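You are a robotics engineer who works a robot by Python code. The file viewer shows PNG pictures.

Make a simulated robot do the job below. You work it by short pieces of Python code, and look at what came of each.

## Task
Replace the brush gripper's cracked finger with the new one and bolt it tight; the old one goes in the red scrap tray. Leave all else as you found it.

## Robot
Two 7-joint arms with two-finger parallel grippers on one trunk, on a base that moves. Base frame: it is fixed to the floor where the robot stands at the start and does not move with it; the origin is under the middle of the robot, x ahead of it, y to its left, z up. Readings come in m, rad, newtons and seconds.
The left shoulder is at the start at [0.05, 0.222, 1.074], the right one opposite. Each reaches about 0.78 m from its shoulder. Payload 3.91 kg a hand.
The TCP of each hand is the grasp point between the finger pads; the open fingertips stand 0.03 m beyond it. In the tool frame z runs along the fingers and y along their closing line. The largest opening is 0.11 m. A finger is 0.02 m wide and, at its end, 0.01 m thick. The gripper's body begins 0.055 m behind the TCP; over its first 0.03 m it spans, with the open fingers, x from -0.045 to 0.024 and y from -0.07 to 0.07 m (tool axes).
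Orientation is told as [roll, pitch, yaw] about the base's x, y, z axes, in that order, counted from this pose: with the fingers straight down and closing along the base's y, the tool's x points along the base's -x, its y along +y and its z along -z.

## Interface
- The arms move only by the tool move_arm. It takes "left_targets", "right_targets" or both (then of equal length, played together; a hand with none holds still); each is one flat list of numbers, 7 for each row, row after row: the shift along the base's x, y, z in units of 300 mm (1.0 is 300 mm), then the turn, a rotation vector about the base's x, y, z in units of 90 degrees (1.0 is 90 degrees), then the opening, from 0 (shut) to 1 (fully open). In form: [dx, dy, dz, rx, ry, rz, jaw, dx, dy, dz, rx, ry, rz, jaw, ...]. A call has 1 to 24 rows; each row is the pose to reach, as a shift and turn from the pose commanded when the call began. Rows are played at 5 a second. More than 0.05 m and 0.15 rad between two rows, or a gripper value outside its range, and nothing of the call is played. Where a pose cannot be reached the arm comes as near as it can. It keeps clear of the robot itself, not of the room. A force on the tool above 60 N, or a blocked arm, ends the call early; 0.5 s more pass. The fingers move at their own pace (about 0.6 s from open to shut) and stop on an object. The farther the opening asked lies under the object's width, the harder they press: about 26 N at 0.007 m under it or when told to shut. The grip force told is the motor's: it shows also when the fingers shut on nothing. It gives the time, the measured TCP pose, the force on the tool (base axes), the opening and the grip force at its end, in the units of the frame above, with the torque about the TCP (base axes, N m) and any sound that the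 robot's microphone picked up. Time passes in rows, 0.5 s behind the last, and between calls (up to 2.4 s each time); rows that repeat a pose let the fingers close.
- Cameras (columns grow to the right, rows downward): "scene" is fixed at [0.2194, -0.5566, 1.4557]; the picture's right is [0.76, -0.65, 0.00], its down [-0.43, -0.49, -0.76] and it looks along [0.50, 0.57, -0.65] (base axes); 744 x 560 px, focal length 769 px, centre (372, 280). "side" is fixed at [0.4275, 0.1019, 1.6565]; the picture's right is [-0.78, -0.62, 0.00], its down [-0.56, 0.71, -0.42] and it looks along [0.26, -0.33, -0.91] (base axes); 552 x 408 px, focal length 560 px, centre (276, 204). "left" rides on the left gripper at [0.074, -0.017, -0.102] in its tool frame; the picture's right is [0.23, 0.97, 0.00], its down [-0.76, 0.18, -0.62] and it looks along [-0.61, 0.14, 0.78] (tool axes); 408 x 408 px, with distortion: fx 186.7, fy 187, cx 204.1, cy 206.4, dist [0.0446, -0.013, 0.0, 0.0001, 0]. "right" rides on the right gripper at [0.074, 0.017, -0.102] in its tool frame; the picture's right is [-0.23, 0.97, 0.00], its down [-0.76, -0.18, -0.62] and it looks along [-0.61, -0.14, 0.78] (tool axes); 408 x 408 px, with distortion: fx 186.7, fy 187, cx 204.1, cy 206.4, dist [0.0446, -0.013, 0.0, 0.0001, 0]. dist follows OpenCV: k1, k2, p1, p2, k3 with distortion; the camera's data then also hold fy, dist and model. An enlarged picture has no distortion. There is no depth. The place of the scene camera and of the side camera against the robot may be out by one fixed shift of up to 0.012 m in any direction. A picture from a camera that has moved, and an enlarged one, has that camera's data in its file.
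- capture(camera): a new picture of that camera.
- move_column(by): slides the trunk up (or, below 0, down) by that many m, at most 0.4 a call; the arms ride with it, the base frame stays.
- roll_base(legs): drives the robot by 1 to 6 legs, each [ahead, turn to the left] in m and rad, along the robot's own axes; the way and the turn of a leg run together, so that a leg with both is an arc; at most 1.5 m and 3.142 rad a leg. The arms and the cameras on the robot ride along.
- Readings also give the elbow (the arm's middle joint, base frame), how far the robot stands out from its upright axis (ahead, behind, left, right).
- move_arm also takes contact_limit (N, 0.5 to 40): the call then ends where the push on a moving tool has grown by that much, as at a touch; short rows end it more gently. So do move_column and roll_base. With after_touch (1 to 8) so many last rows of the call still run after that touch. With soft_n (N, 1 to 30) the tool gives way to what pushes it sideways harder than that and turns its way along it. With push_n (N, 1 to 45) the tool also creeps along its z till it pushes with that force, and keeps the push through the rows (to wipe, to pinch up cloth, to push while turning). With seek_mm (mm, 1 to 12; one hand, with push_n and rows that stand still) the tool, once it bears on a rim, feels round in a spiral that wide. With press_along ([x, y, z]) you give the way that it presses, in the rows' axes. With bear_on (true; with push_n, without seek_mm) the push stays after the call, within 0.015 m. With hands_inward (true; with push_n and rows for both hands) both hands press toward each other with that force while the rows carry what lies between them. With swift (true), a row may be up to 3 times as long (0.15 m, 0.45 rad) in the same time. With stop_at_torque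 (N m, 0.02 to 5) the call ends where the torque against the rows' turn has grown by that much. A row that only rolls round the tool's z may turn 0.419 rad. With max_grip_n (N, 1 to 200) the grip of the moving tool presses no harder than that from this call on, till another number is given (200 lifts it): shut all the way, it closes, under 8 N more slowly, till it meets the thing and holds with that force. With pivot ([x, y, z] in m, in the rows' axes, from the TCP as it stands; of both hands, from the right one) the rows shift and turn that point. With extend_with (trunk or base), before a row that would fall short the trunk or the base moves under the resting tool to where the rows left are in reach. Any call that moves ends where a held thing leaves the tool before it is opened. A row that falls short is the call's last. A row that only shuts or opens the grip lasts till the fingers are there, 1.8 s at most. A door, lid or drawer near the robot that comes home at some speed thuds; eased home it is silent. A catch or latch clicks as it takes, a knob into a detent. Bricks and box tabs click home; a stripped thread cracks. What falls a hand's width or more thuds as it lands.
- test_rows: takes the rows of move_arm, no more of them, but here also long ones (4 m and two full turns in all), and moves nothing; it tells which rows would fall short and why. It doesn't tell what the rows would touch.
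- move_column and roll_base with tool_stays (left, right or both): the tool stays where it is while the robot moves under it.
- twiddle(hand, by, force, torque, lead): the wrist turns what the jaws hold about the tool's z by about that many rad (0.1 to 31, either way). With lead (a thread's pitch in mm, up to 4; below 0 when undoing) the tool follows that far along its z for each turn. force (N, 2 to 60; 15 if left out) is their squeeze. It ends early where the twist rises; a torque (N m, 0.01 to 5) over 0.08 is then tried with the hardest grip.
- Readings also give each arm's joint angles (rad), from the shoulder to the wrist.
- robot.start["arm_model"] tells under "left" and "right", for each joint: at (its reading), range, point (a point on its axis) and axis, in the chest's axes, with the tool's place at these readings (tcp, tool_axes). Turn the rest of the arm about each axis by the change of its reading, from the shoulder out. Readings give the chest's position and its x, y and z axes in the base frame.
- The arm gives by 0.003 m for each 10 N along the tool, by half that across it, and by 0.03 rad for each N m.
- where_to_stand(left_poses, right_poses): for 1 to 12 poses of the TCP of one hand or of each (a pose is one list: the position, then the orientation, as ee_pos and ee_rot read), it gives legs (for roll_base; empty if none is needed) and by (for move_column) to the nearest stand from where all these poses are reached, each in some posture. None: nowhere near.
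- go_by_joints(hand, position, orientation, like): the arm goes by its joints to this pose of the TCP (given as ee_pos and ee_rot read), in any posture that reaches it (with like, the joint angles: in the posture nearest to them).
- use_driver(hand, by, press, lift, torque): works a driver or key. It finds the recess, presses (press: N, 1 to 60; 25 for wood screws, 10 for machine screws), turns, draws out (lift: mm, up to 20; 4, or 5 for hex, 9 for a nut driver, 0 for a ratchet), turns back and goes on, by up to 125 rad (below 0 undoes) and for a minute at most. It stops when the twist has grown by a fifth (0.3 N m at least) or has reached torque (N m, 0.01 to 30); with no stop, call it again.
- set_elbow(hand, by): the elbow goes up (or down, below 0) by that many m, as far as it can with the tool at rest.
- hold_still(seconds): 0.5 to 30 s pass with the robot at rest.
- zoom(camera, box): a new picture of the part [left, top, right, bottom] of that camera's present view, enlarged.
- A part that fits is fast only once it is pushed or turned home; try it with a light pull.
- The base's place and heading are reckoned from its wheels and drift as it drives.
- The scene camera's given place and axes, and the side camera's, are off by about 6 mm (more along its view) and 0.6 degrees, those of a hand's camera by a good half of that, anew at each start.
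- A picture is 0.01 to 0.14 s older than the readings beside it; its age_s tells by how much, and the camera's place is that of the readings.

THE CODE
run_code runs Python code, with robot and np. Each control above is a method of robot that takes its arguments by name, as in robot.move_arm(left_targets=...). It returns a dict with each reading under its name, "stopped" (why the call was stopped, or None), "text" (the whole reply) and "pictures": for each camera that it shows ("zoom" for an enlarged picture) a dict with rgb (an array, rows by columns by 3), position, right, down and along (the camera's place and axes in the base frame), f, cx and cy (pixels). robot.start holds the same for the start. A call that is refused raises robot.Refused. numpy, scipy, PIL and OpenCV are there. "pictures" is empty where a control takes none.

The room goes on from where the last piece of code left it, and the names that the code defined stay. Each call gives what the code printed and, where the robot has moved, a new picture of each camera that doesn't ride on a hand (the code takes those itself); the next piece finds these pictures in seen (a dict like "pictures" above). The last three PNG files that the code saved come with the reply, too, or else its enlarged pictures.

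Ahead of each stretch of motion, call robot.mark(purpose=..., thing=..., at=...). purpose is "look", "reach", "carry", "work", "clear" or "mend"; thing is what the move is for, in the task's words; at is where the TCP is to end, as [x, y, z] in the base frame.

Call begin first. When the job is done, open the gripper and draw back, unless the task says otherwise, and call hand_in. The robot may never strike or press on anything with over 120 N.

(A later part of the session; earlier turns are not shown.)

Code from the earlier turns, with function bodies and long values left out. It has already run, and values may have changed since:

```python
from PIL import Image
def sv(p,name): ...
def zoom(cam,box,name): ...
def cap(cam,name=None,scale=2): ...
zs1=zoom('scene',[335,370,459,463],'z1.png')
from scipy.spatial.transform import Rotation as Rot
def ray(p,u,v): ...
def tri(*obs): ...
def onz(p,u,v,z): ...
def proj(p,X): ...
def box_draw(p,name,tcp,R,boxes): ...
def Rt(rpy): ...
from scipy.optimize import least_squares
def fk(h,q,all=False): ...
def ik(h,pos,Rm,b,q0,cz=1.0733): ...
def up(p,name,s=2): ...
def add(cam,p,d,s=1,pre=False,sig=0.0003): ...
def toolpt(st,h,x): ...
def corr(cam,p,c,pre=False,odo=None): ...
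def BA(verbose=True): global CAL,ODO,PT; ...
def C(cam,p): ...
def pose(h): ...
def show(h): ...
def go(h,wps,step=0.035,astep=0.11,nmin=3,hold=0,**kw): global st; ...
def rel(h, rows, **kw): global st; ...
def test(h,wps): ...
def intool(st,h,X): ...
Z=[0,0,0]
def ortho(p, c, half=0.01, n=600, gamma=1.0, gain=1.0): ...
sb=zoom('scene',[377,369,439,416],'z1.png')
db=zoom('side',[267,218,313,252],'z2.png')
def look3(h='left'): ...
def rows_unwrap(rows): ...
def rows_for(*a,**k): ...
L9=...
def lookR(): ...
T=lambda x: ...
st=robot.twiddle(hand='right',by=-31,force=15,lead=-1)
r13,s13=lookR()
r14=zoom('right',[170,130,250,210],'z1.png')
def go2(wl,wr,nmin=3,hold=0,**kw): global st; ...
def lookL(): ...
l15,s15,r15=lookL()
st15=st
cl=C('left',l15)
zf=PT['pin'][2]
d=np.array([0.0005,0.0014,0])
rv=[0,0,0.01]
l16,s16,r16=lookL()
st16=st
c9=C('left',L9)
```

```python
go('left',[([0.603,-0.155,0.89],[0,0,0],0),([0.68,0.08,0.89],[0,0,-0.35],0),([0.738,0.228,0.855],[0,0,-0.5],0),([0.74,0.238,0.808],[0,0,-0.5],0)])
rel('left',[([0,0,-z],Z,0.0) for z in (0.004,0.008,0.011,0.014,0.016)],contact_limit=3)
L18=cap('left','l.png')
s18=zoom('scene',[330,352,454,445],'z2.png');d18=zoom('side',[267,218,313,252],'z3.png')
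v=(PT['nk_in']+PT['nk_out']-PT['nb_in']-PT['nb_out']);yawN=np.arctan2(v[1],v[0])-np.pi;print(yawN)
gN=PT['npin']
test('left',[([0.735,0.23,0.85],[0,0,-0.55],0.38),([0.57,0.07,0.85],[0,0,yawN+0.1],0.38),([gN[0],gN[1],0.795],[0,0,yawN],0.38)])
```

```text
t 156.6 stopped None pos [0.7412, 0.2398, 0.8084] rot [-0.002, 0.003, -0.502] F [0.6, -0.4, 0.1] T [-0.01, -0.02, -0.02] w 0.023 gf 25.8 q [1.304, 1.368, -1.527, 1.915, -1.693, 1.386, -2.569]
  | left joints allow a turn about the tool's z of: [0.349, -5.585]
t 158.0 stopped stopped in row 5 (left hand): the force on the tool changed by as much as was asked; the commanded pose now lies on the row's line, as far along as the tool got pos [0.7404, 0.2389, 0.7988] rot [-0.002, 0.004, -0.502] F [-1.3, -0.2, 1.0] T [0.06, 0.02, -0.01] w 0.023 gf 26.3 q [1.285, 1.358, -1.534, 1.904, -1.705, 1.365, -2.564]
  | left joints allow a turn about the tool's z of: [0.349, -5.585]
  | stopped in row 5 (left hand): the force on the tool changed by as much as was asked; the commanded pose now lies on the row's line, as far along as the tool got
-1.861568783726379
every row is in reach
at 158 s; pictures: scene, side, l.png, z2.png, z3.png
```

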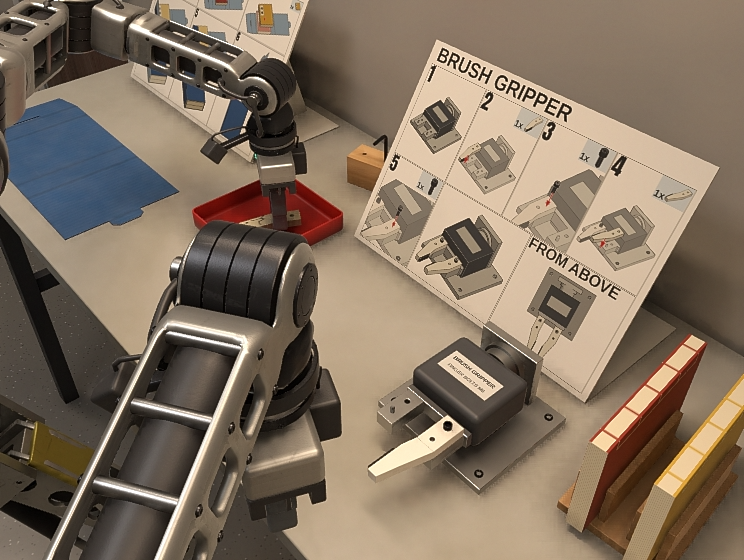

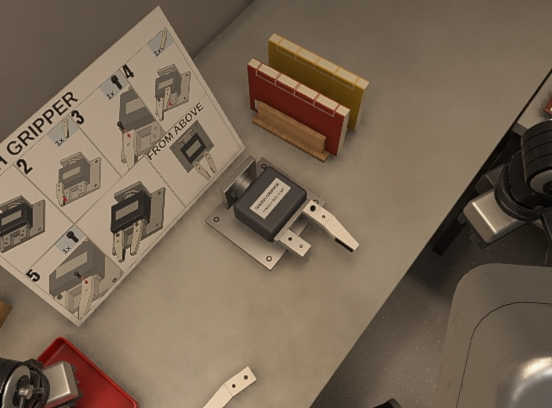

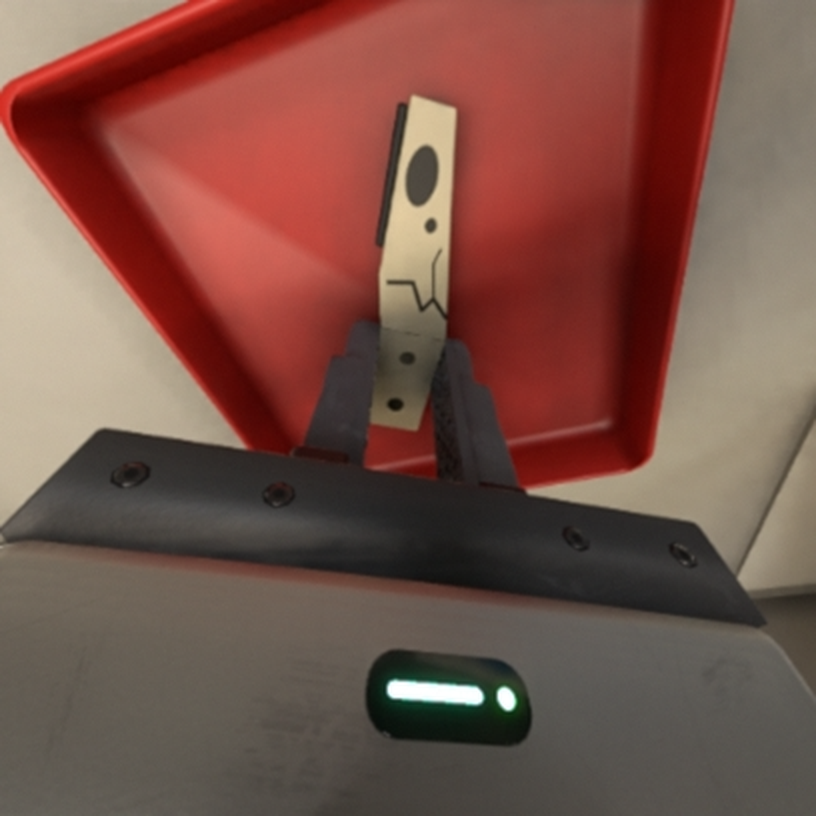

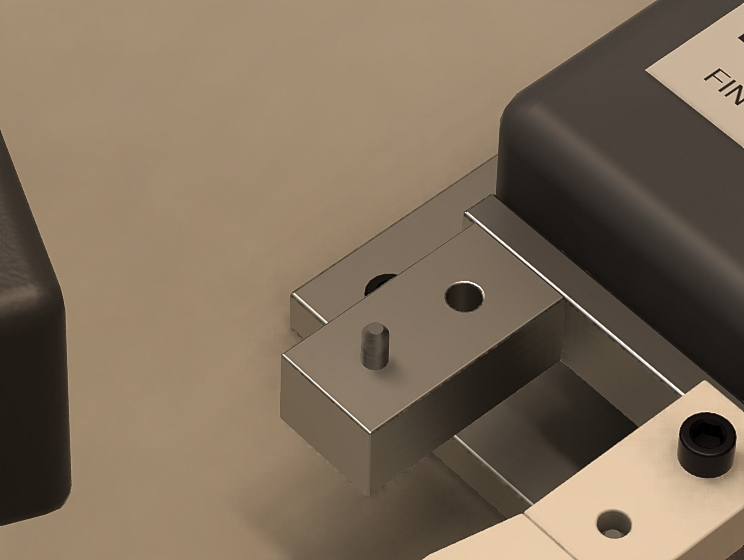

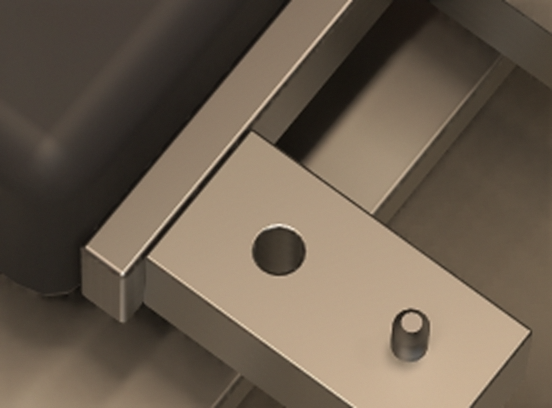

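```python
robot.mark(purpose='clear',thing='cracked finger',at=[0.735,0.23,0.85])
rel('left',[(Z,Z,0.38)])
robot.mark(purpose='reach',thing='new finger',at=[float(gN[0]),float(gN[1]),0.795])
go('left',[([0.736,0.233,0.848],[0,0,-0.56],0.38),([0.57,0.072,0.85],[0,0,yawN+0.1],0.38),([gN[0],gN[1],0.815],[0,0,yawN],0.38)])
l19=zoom('left',[130,100,260,230],'z1.png');up(l19,'z1.png');st19=st
```

```text
t 158.5 stopped None pos [0.7412, 0.239, 0.7983] rot [-0.002, 0.004, -0.5] F [0.6, 0.0, -0.1] T [0.0, -0.01, -0.01] w 0.0418 gf 0.2 q [1.285, 1.354, -1.534, 1.901, -1.705, 1.365, -2.566]
  | left joints allow a turn about the tool's z of: [0.349, -5.585]
t 162.2 stopped None pos [0.552, 0.0564, 0.8141] rot [0.001, -0.002, -1.86] F [-0.3, -0.8, -0.5] T [0.0, 0.0, -0.01] w 0.0418 gf 0.1 q [1.323, 0.749, -1.59, 2.279, -1.829, 1.546, -2.948]
  | left joints allow a turn about the tool's z of: [0.0, -6.109]
at 162 s; pictures: scene, side, z1.png
```

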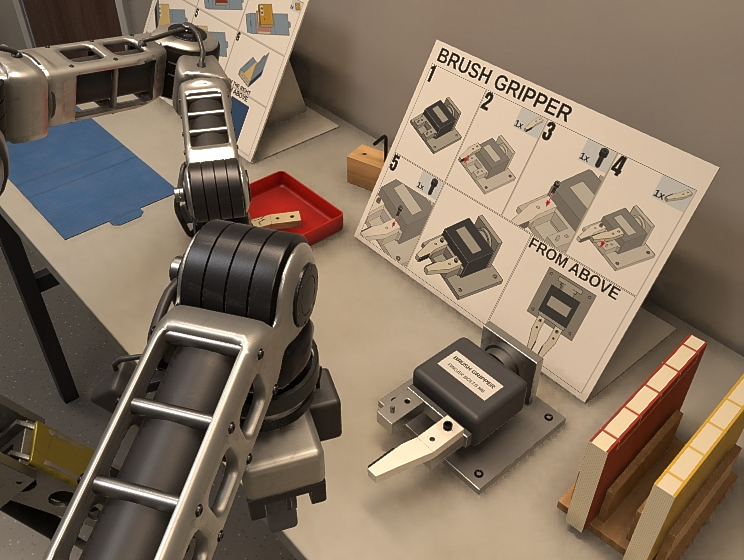

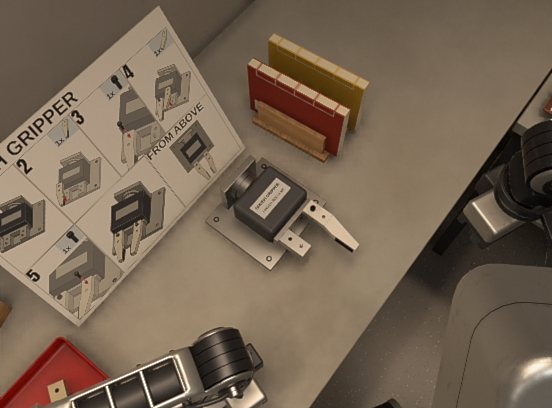

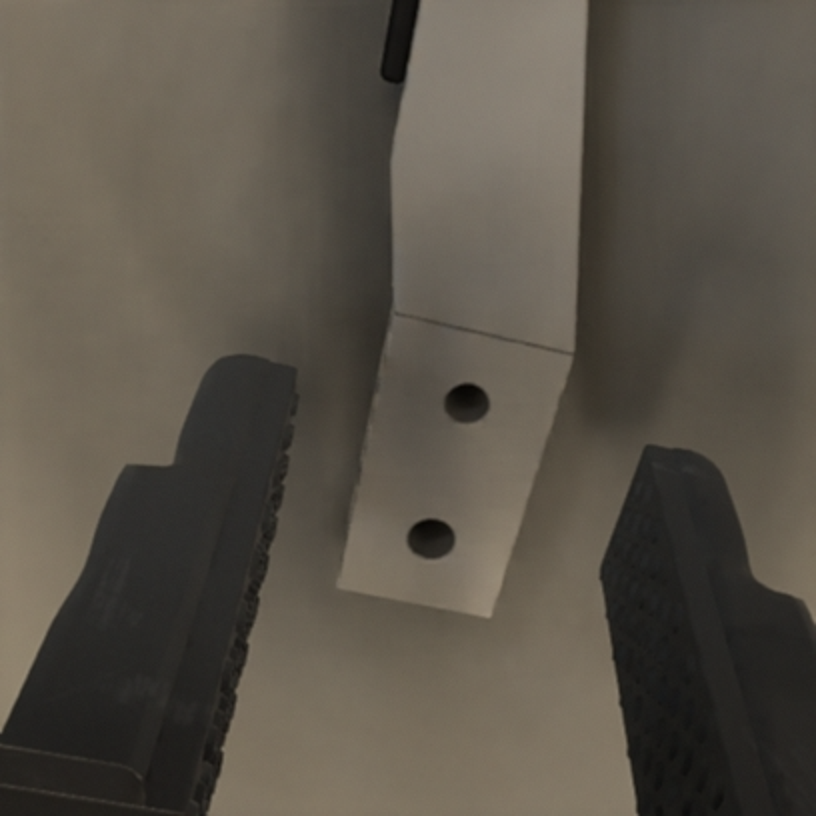

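```python
MOD=dict(pin=(0,0),hole=(-0.022,0),k_in=(0.01,-0.0118),k_out=(0.01,0.0118),b_in=(-0.0338,-0.0118),b_out=(-0.0338,0.0118))
def fitfinger(p,s,uv):
    c=C('left',p);R=Rt(s['left_ee_rot']);t=np.array(s['left_ee_pos'])
    def f(x):
        Rz=Rot.from_euler('z',x[3]).as_matrix()
        return np.concatenate([2*proj(c,t+R@(x[:3]+Rz@np.r_[MOD[k],0]))-uv[k] for k in uv])
    r=least_squares(f,[0,0,0.03,0],x_scale=[.001,.001,.001,.01]);return r.x,np.sqrt(np.mean(r.fun**2))
print(fitfinger(l15,st15,dict(pin=(471,430),hole=(437,568),k_in=(397,341),k_out=(578,380),b_in=(341,619),b_out=(499,646))))
g16=fitfinger(l16,st16,dict(pin=(462,492),hole=(424.5,638),k_in=(380,395),k_out=(581,438),b_out=(493,722)));print(g16)
g19=fitfinger(l19,st19,dict(pin=(467,403),hole=(431,538.5),k_in=(395,313),k_out=(574,353),b_in=(336,588),b_out=(491,617)));print(g19)
```

```text
(array([ 0.0014,  0.0007,  0.0378, -0.0135]), np.float64(0.602553495513748))
(array([ 0.0024, -0.0015,  0.0183, -0.0076]), np.float64(0.9313732433148801))
(array([0.0002, 0.0007, 0.0428, 0.0063]), np.float64(0.6085381513149124))
at 162 s; pictures: none, as the robot has not moved
```

```python
d=Rt(st['left_ee_rot'])@np.array([-0.0016,0.0016,0])
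rel('left',[(d+[0,0,-0.007],Z,0.36),(d+[0,0,-0.016],Z,0.33),(d+[0,0,-0.0225],Z,0.30),(d+[0,0,-0.023],Z,0.30),(d+[0,0,-0.023],Z,0.0)])
l20=zoom('left',[130,100,260,230],'z1.png');up(l20,'z1.png');st20=st
```

```text
t 163.7 stopped None pos [0.5516, 0.0544, 0.7909] rot [-0.001, -0.002, -1.86] F [-0.2, 0.4, -0.4] T [-0.03, 0.04, -0.02] w 0.0229 gf 25.7 q [1.278, 0.742, -1.627, 2.25, -1.899, 1.508, -2.958]
  | left joints allow a turn about the tool's z of: [0.0, -6.109]
at 164 s; pictures: scene, side, z1.png
```

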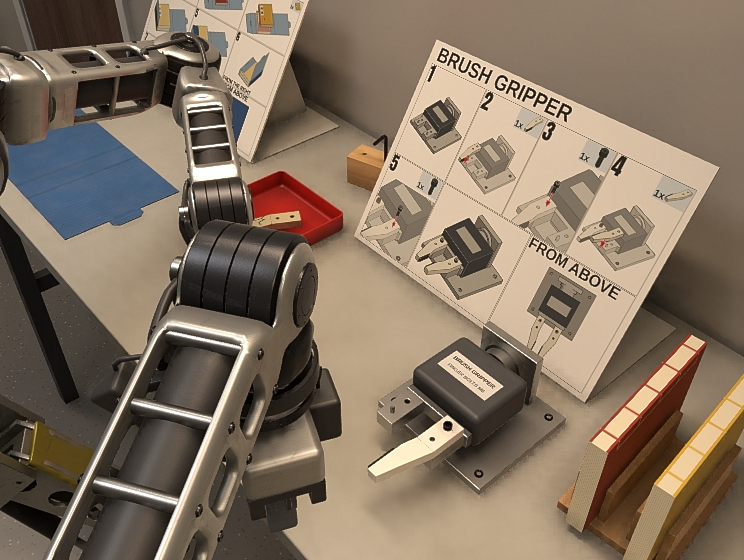

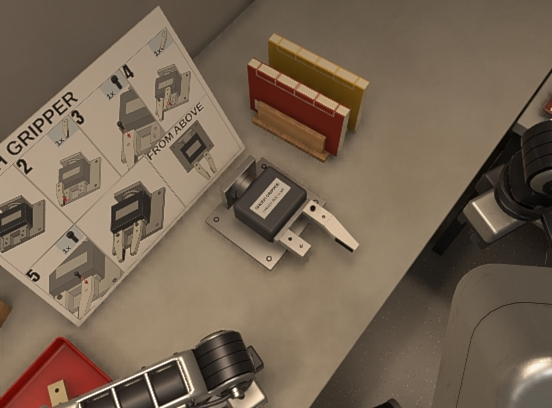

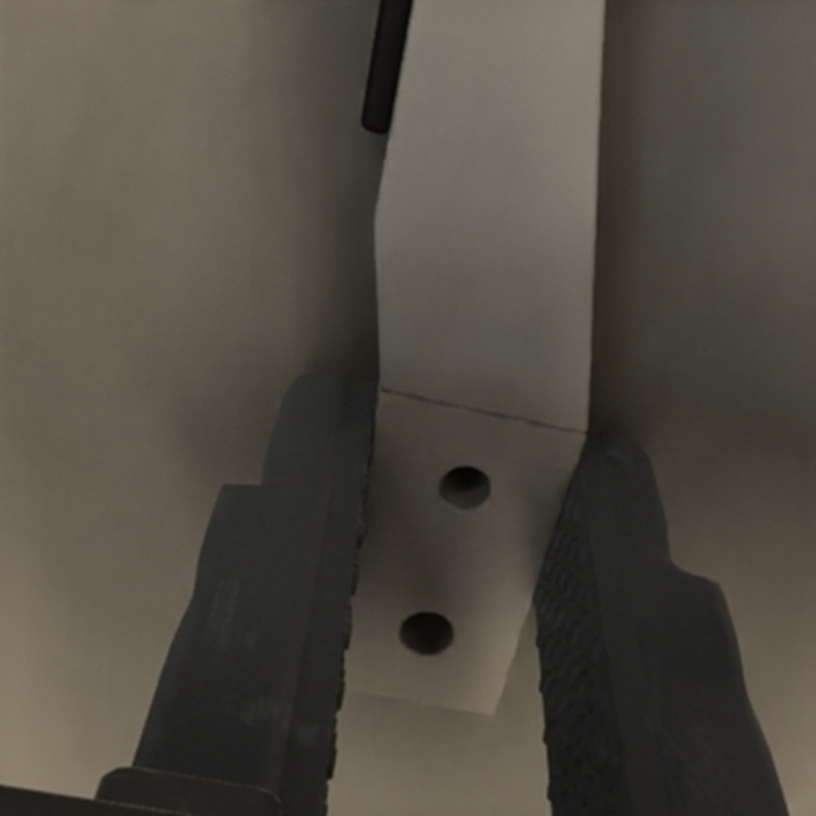

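```python
g20=fitfinger(l20,st20,dict(pin=(465,487.5),hole=(426.5,633),k_in=(382,388),k_out=(587,433),b_out=(495,715)));print(g20,g20[0]-g16[0])
robot.mark(purpose='carry',thing='new finger',at=[0.603,-0.1712,0.847])
p,e=pose('left')
go('left',[([p[0]+0.002,p[1]-0.004,0.825],[0,0,-1.80],0),([0.58,-0.06,0.89],[0,0,-0.85],0),([0.602,-0.162,0.89],[0,0,-0.03],0),([0.6033,-0.1708,0.862],[0.001,0.001,0.005],0)])
l21,s21,r21=lookL();st21=st
```

```text
(array([ 0.0027, -0.0004,  0.0189, -0.004 ]), np.float64(0.6700694525316914)) [0.0002 0.0011 0.0006 0.0036]
t 168.2 stopped None pos [0.6038, -0.1709, 0.8627] rot [0.002, -0.003, 0.0] F [0.1, -0.9, -0.7] T [-0.01, -0.01, 0.0] w 0.0229 gf 25.7 q [1.445, 0.047, -1.464, 1.292, -1.721, 1.634, -1.388]
  | left joints allow a turn about the tool's z of: [1.571, -4.538]
at 168 s; pictures: scene, side, z1.png, z2.png, z3.png
```

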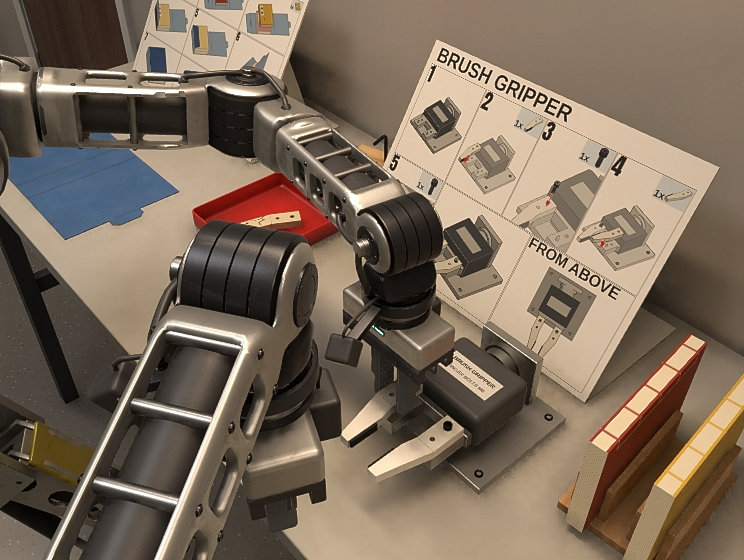

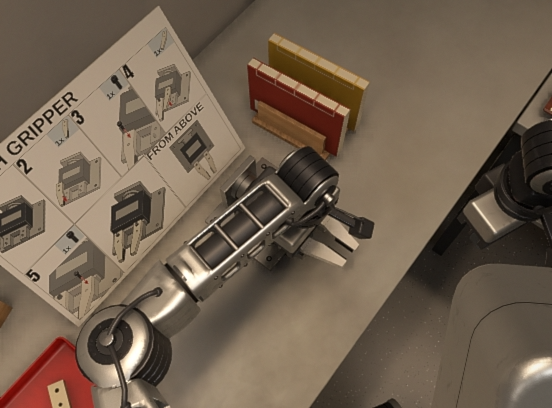

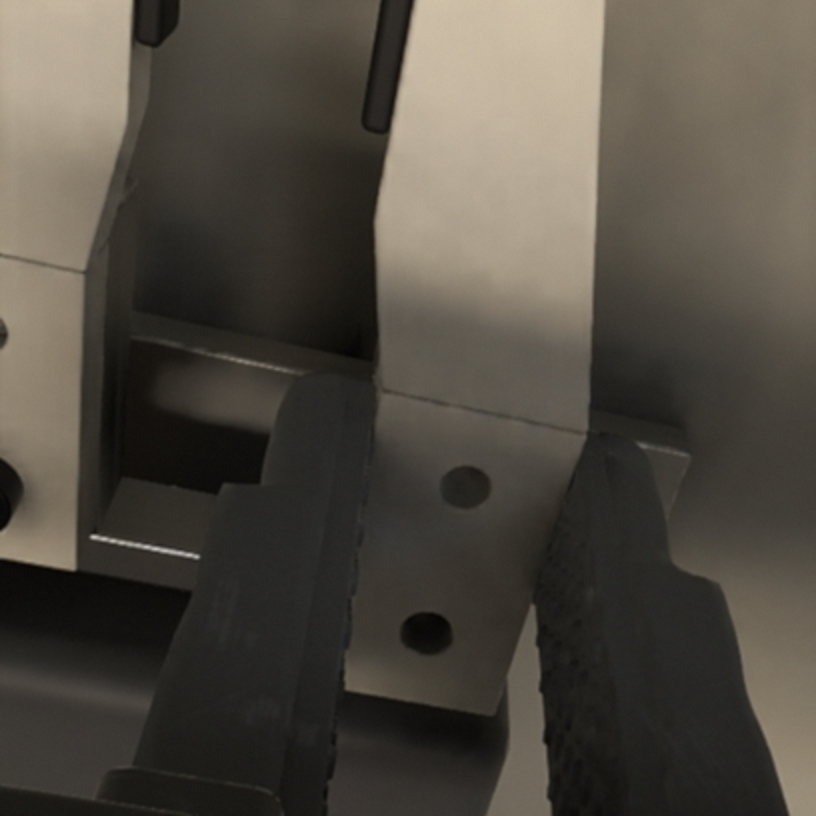

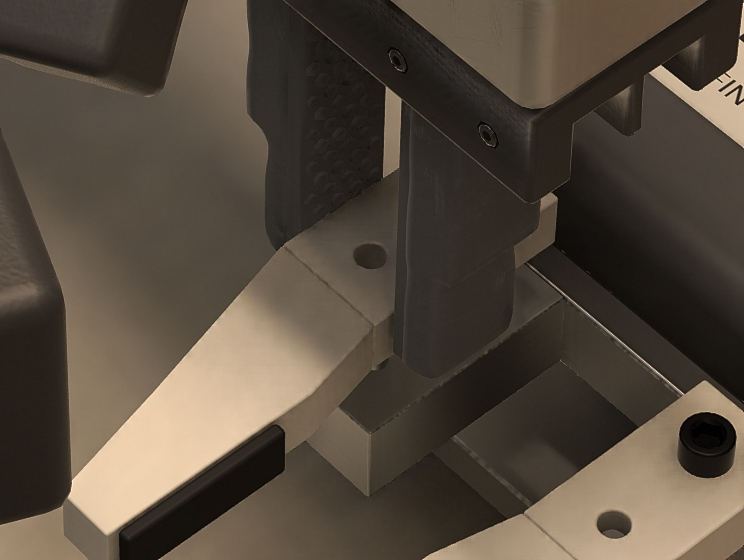

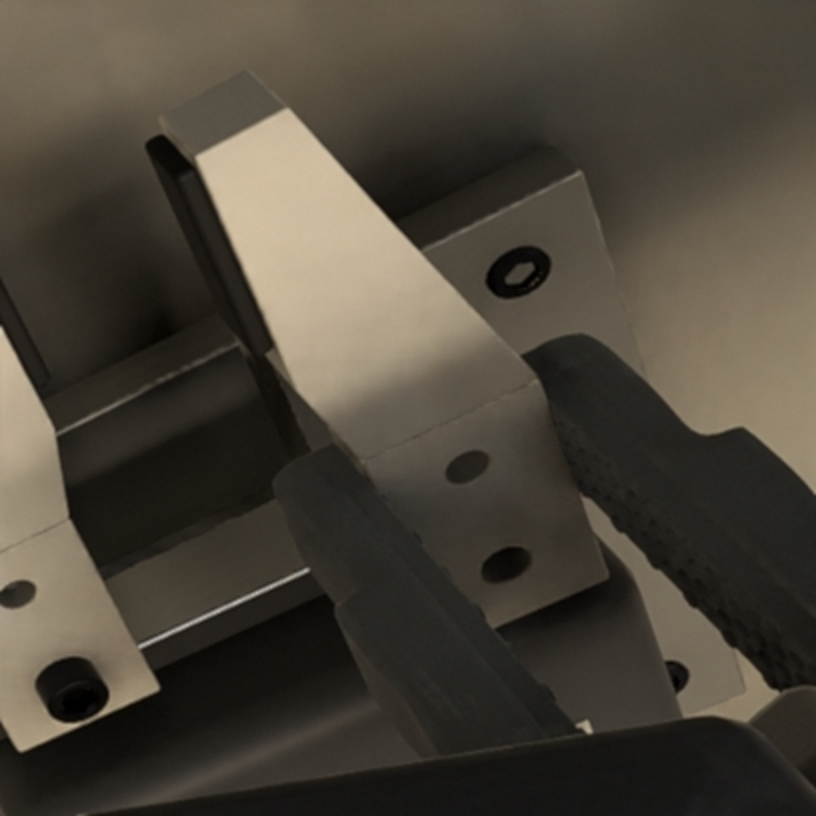

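```python
cs=C('scene',s16);cr=C('right',r16)
def t2(a,b): return tri((cs,*a),(cr,b[0]/2,b[1]/2))
o=t2((374.5,316),(406.5,409));n=t2((370.5,255.5),(466.5,466.5));m=t2((373,271),(452.5,452));print(o,n[0]-o[0],m[0]-o[0],n[1],m[1])
ok=t2((291,307),(473,323));nk=t2((285,246),(540,380));print(nk[0]-ok[0])
nt=t2((109,535),(196,157));print('tip_in rel pin',nt[0]-n[0],'orig',PT['tip_in']-PT['pin'])
print('hole rel pin old',onz(cr,448/2,506/2,o[0][2])-onz(cr,406.5/2,409/2,o[0][2]),'new',onz(cr,506.5/2,564.5/2,n[0][2])-onz(cr,466.5/2,466.5/2,n[0][2]))
print('tip rel pin old',onz(cr,138/2,101/2,o[0][2])-onz(cr,406.5/2,409/2,o[0][2]),'new',onz(cr,196/2,157/2,n[0][2])-onz(cr,466.5/2,466.5/2,n[0][2]))
cd=C('side',d18)
pt=tri((cs,375.5,328),(cd,412,321.5));th=tri((cs,464.5,296.5),(cd,278.5,249.5));oh=tri((C('scene',sb),188.5,422.5),(C('side',db),412,314));print(pt,th,oh,th[0]-pt[0])
print(proj(cs,oh[0]))
```

```text
(array([ 0.6002, -0.1714,  0.8252]), array([0.0007, 0.0007])) [-0.0007  0.0006  0.0163] [0.     0.0006 0.0118] [0.0007 0.0007] [0.0006 0.0006]
[-0.001   0.0005  0.0169]
tip_in rel pin [-0.0725 -0.0159 -0.0005] orig [-0.0724 -0.0161  0.0003]
hole rel pin old [0.0226 0.0003 0.    ] new [0.0223 0.0002 0.    ]
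tip rel pin old [-0.0739 -0.0159  0.    ] new [-0.0727 -0.0158  0.    ]
(array([ 0.6003, -0.1717,  0.8231]), array([0., 0.])) (array([ 0.6224, -0.1716,  0.8145]), array([0.0001, 0.0001])) (array([ 0.6003, -0.1715,  0.8263]), array([0., 0.])) [ 0.0221  0.0001 -0.0086]
[375.4017 315.8358]
at 168 s; pictures: none, as the robot has not moved
```

```python
d=np.array([0.0008,-0.0008,0])
rel('left',[(d+[0,0,-z],Z,0.0) for z in (0.003,0.006,0.009,0.012,0.0145,0.0165,0.018,0.019)],contact_limit=5)
l22,s22,r22=lookL();st22=st
```

```text
t 169.9 stopped None pos [0.6049, -0.1704, 0.8457] rot [0.0, -0.001, 0.0] F [-0.2, 1.9, 3.9] T [0.02, 0.04, 0.0] w 0.0229 gf 25.8 q [1.419, 0.045, -1.484, 1.278, -1.74, 1.602, -1.4]
  | left joints allow a turn about the tool's z of: [1.571, -4.538]
at 170 s; pictures: scene, side, z1.png, z2.png, z3.png
```

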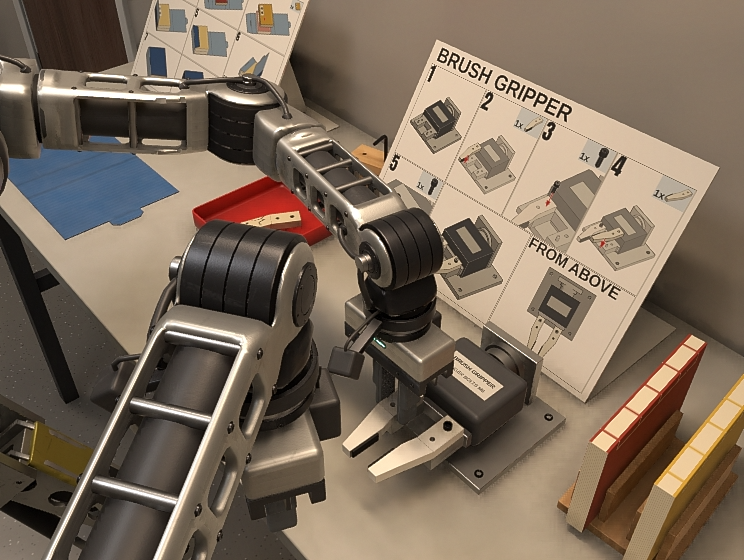

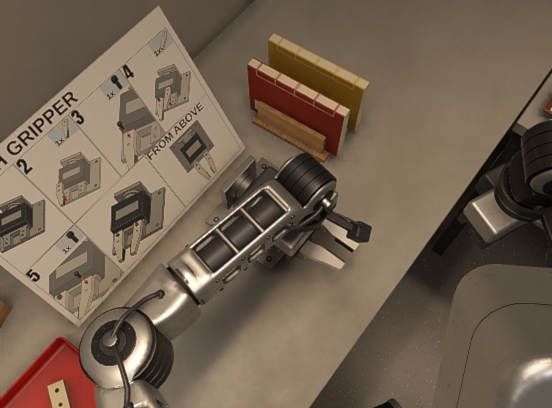

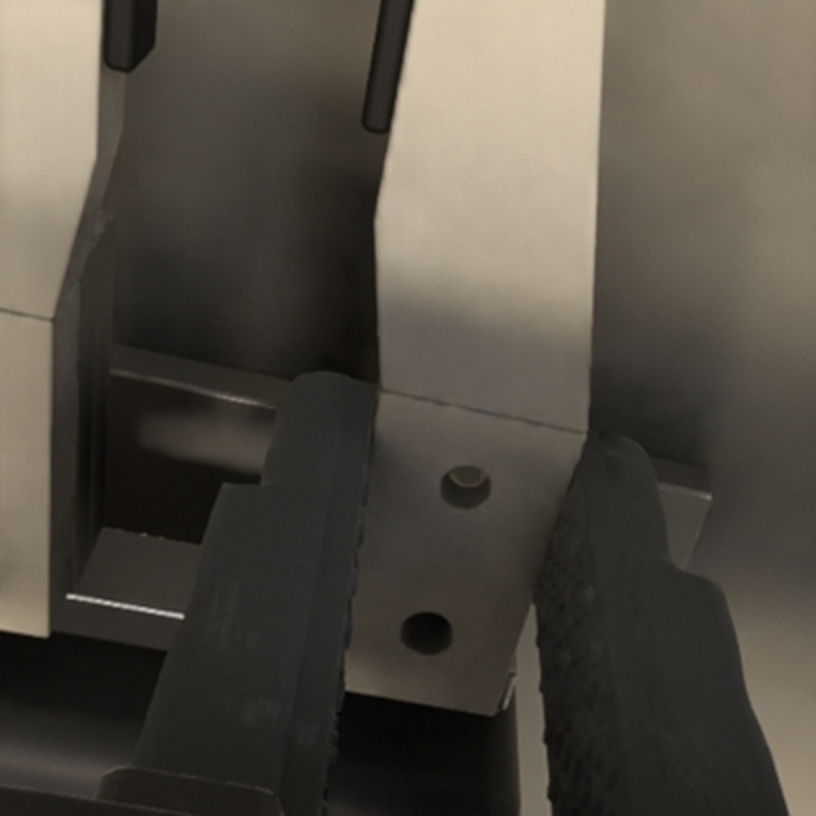

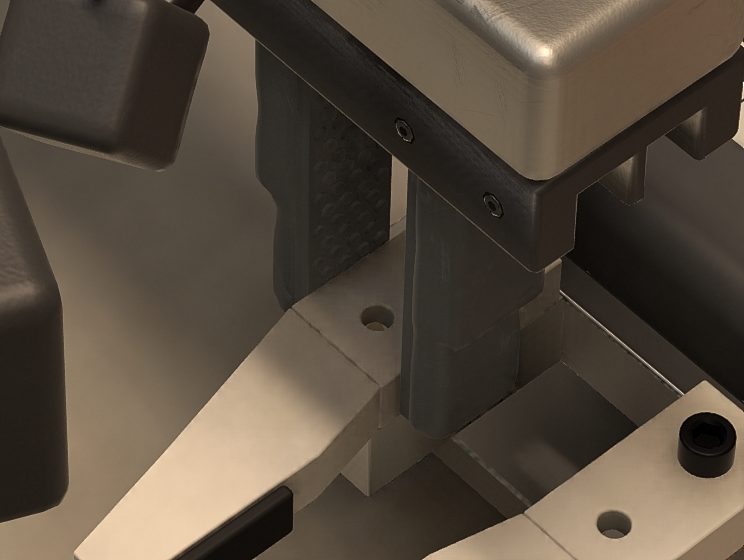

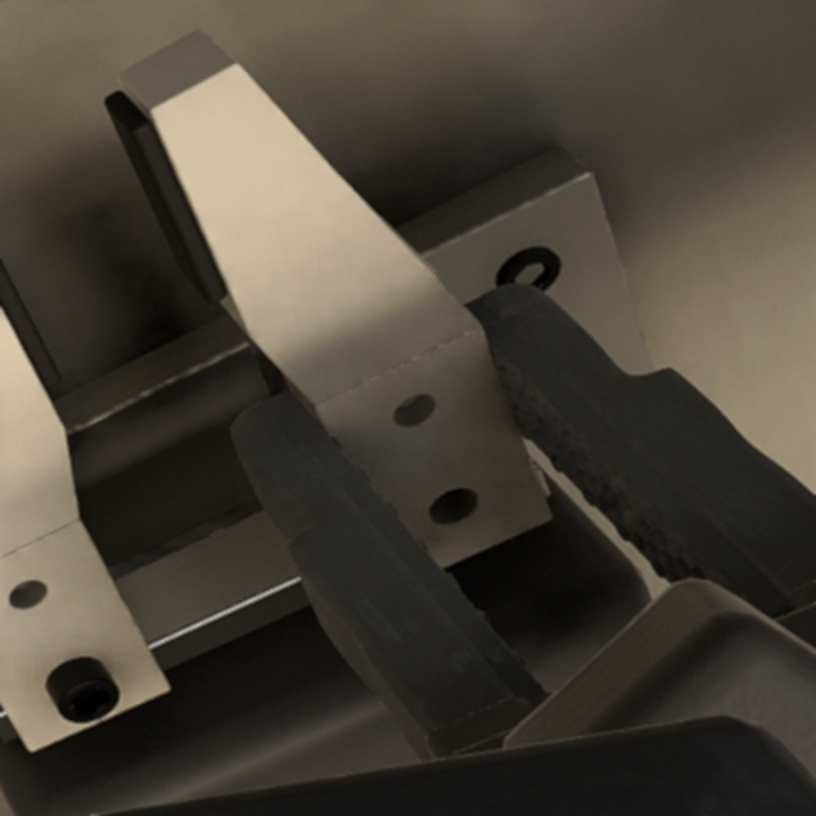

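```python
rel('left',[([0,0.0009,0.0008],[0,0,0.007],0.0)])
l23,s23,r23=lookL();st23=st
cs=C('scene',s23)
Image.fromarray(np.hstack([ortho(C('scene',p),[0.595,-0.175,0.8263],0.045,600,0.8,1.3) for p in (zs1,s23)])).save('z1.png')
```

```text
t 170.3 stopped None pos [0.6049, -0.1702, 0.8457] rot [-0.004, -0.001, 0.009] F [-0.2, -0.5, 4.2] T [0.0, 0.02, -0.03] w 0.0229 gf 25.7 q [1.419, 0.049, -1.484, 1.281, -1.74, 1.6, -1.393]
  | left joints allow a turn about the tool's z of: [1.571, -4.538]
at 170 s; pictures: scene, side, z2.png, z3.png, z1.png
```

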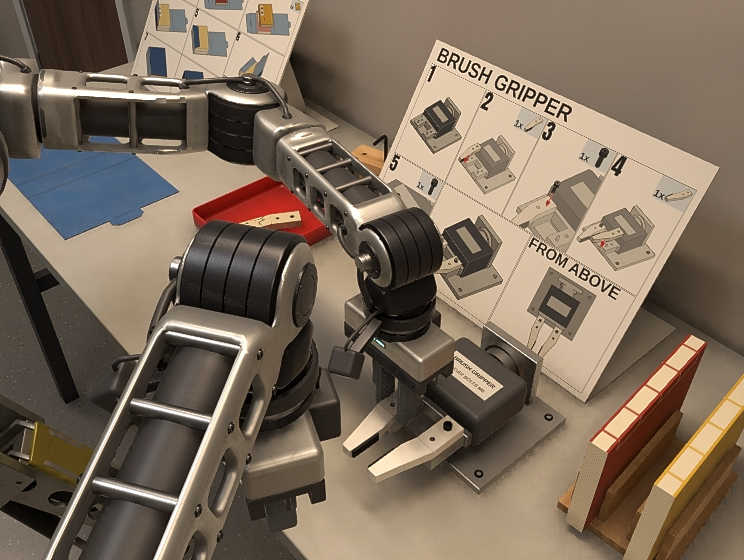

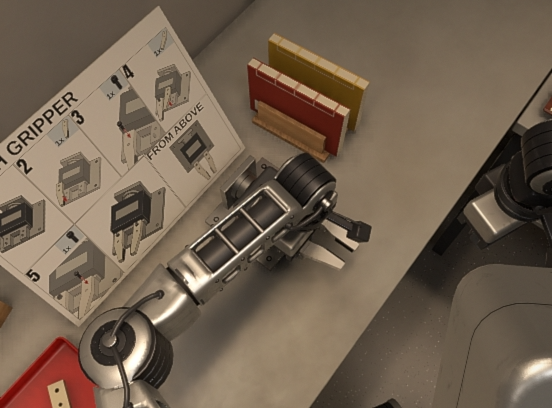

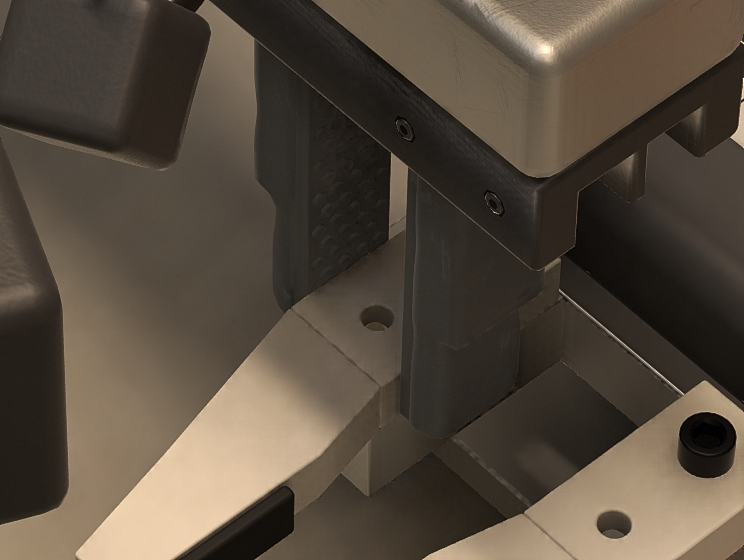

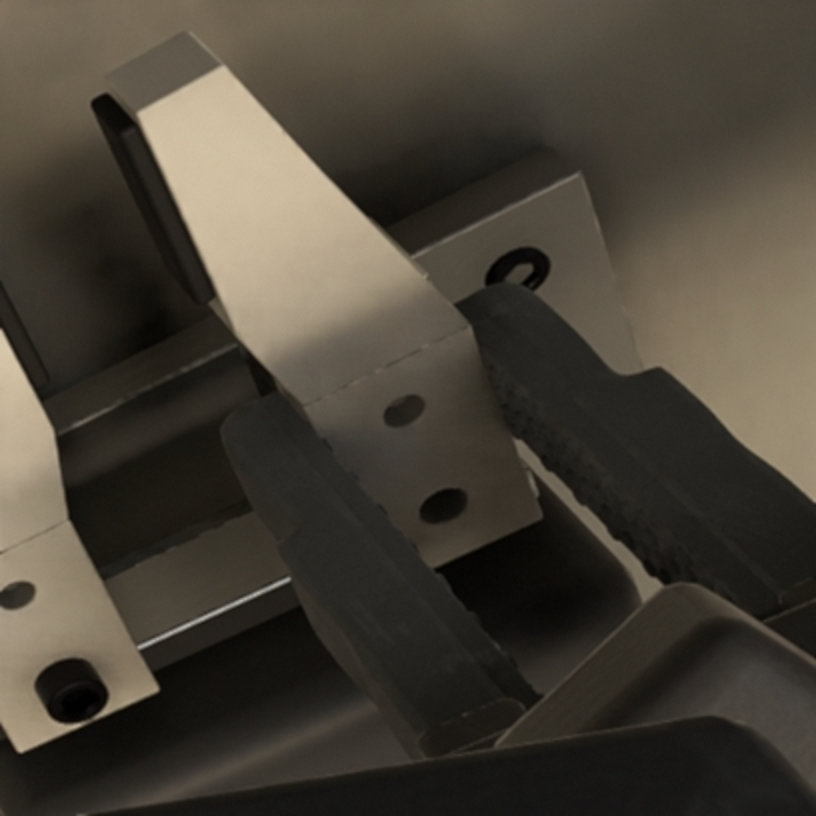

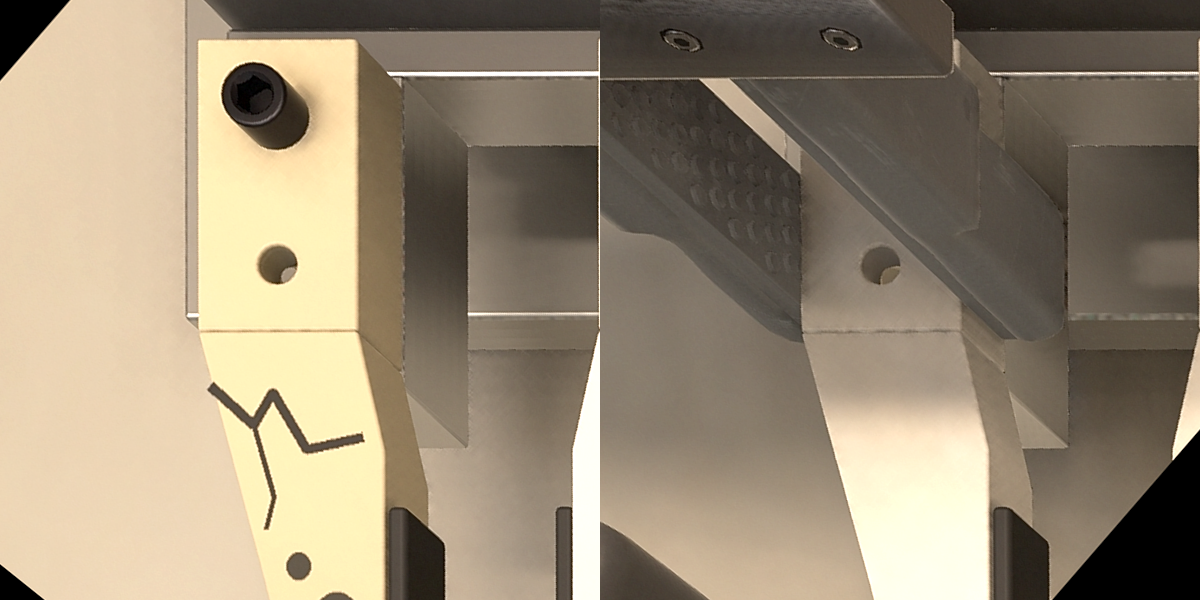

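```python
robot.mark(purpose='clear',thing='new finger',at=[0.605,-0.17,0.885])
rel('left',[(Z,Z,0.34),([0,0,0.008],Z,0.34),([0,0,0.028],Z,0.34)])
robot.mark(purpose='carry',thing='finger bolt',at=[0.6222,-0.1703,0.863])
go2([([0.615,-0.14,0.92],[0,0,0.02],0.33),([0.72,0.11,0.945],[0,0,0.15],0.3),([0.81,0.203,0.93],[0,0,0.26],0.28),([0.915,0.2115,0.908],[0,0,0.295],0.27)],
    [([0.46,-0.265,0.985],[0,0,-0.3],0.0),([0.612,-0.178,0.925],[0.004,-0.008,0.0],0.0),([0.6222,-0.1703,0.881],[0.005,-0.011,0.025],0.0)],nmin=20)
r24=zoom('right',[170,130,250,210],'z1.png');up(r24,'z1.png');st24=st
def bright(p): return (np.clip(1.5*(p['rgb']/255.)**0.7,0,1)*255).astype('u1')
Image.fromarray(np.hstack([bright(p)[30:310,120:270] for p in (r13,r14,r24)])).resize((1350,840),Image.BICUBIC).save('z2.png')
```

```text
t 172.0 stopped None pos [0.6036, -0.1703, 0.8712] rot [-0.004, -0.002, 0.007] F [0.4, 0.2, -0.3] T [0.0, 0.0, 0.0] w 0.0377 gf 0.0 q [1.461, 0.049, -1.456, 1.295, -1.709, 1.642, -1.381]
  | left joints allow a turn about the tool's z of: [1.571, -4.538]
t 176.3 stopped None pos [0.9162, 0.2105, 0.908] rot [0.011, 0.002, 0.297] F [0.1, -0.9, 0.5] T [0.01, 0.02, -0.03] w 0.0292 gf 0.1 q [1.536, 0.866, -1.398, 0.939, -1.681, 1.684, -2.262]
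  | left joints allow a turn about the tool's z of: [0.698, -5.236]
  | right joints allow a turn about the tool's z of: [5.585, -0.349]
t 176.3 stopped None pos [0.6205, -0.1709, 0.8818] rot [0.006, -0.013, 0.025] F [-0.7, 0.2, -0.2] T [0.01, 0.01, 0.01] w 0.0088 gf 17.8 q [1.538, 0.316, -1.531, 1.468, -1.607, 1.583, -2.534]
  | left joints allow a turn about the tool's z of: [0.698, -5.236]
  | right joints allow a turn about the tool's z of: [5.585, -0.349]
at 176 s; pictures: scene, side, z1.png, z2.png
```

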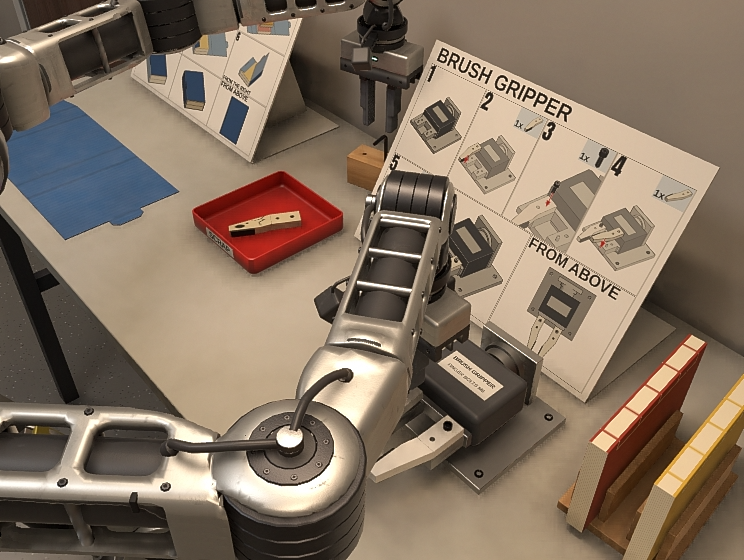

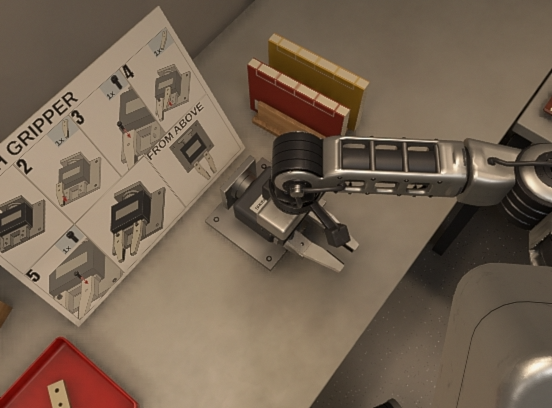

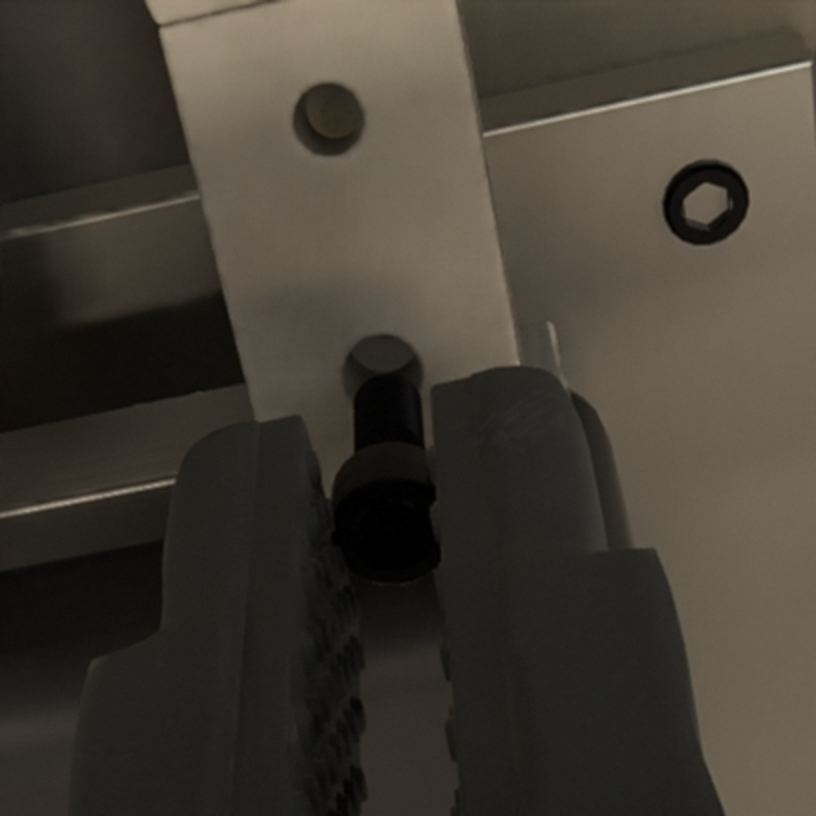

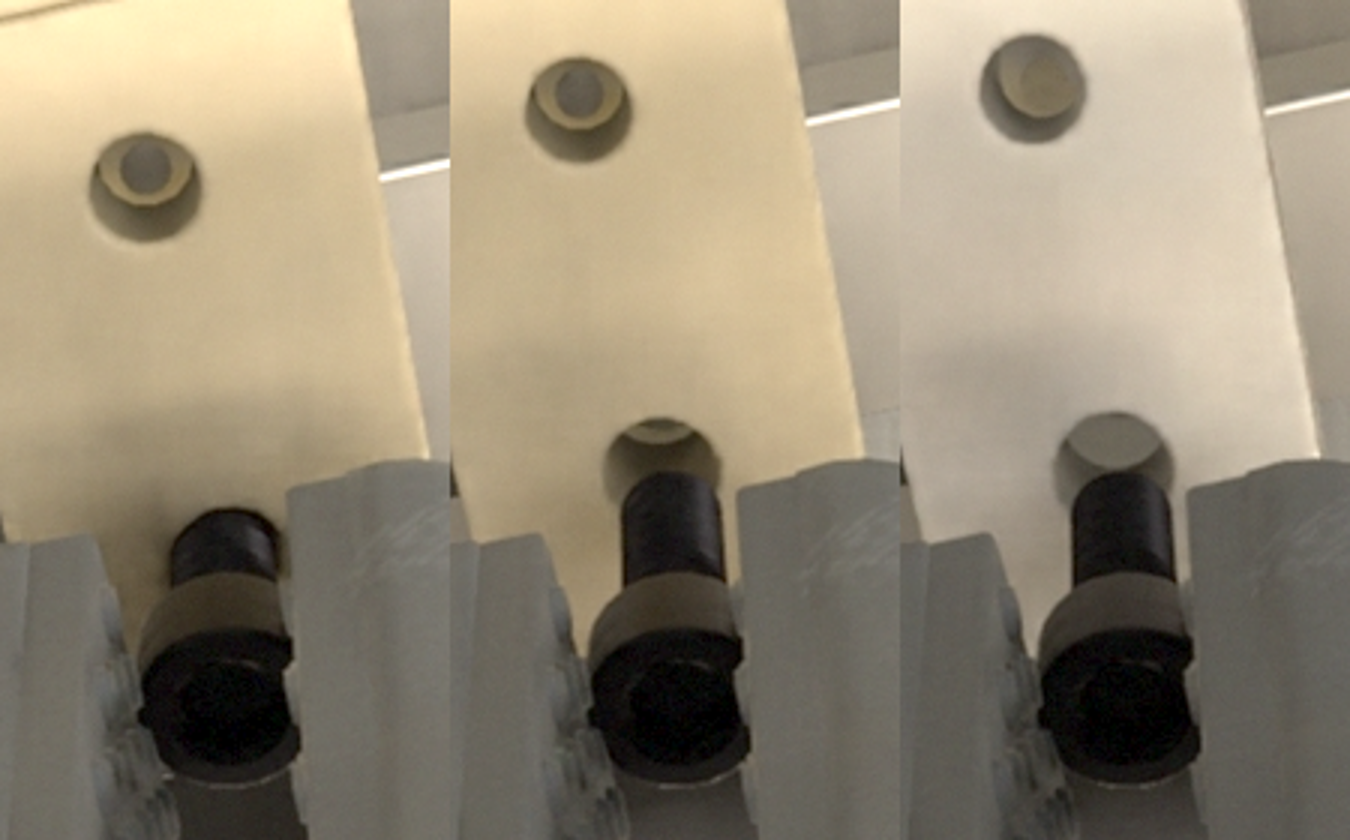

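```python
d25=zoom('side',[280,222,372,290],'z1.png')
s25=zoom('scene',[360,362,484,455],'z2.png')
r25=zoom('right',[110,20,290,200],'z3.png');up(r25,'z3.png')
```

```text
at 176 s; pictures: z1.png, z2.png, z3.png
```

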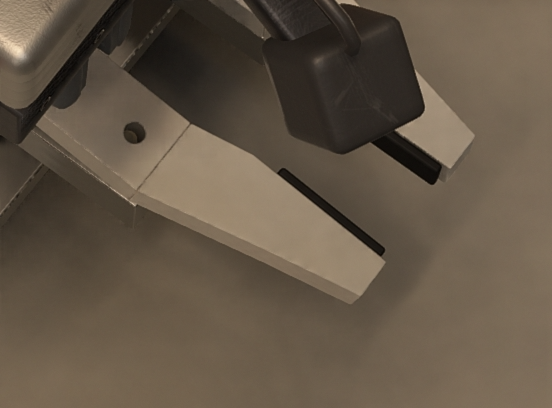

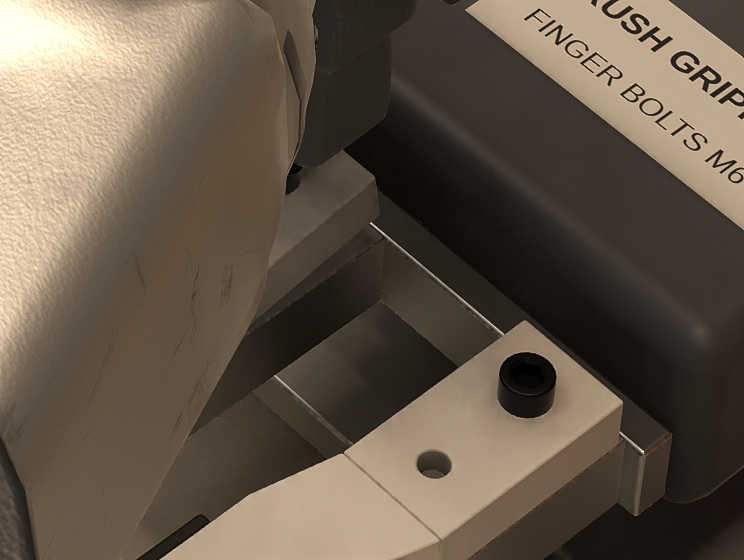

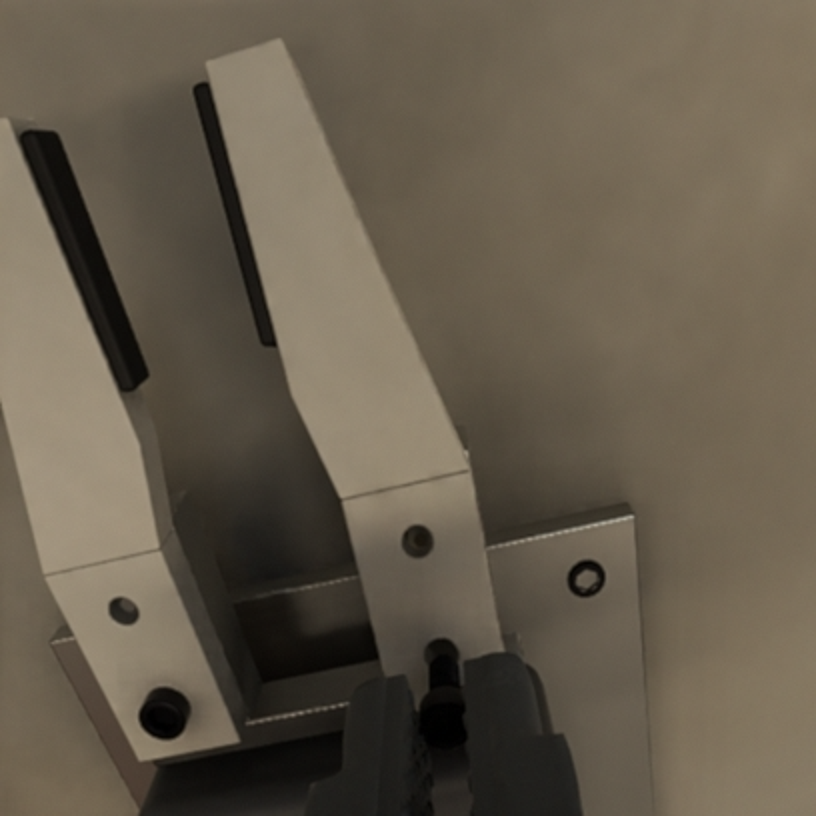

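```python
rel('right',[([-0.0005,0,-z],Z,0.0) for z in (0.002,0.004,0.006,0.008,0.0095)],contact_limit=3)
def lookR2():
    a=zoom('right',[170,130,250,210],'z1.png')
    b=zoom('scene',[360,362,484,455],'z2.png')
    c=zoom('side',[280,222,372,290],'z3.png')
    Image.fromarray(np.hstack([bright(p)[0:310,60:400] for p in (r13,a)])).resize((1360,620),Image.BICUBIC).save('z1.png')
    return a,b,c
r26,s26,d26=lookR2();st26=st
```

```text
t 177.7 stopped None pos [0.621, -0.1724, 0.873] rot [0.006, -0.013, 0.025] F [-0.6, 0.9, 0.4] T [0.05, 0.02, 0.0] w 0.0088 gf 17.9 q [1.522, 0.318, -1.541, 1.466, -1.621, 1.566, -2.536]
  | right joints allow a turn about the tool's z of: [5.585, -0.349]
at 178 s; pictures: scene, side, z2.png, z3.png, z1.png
```

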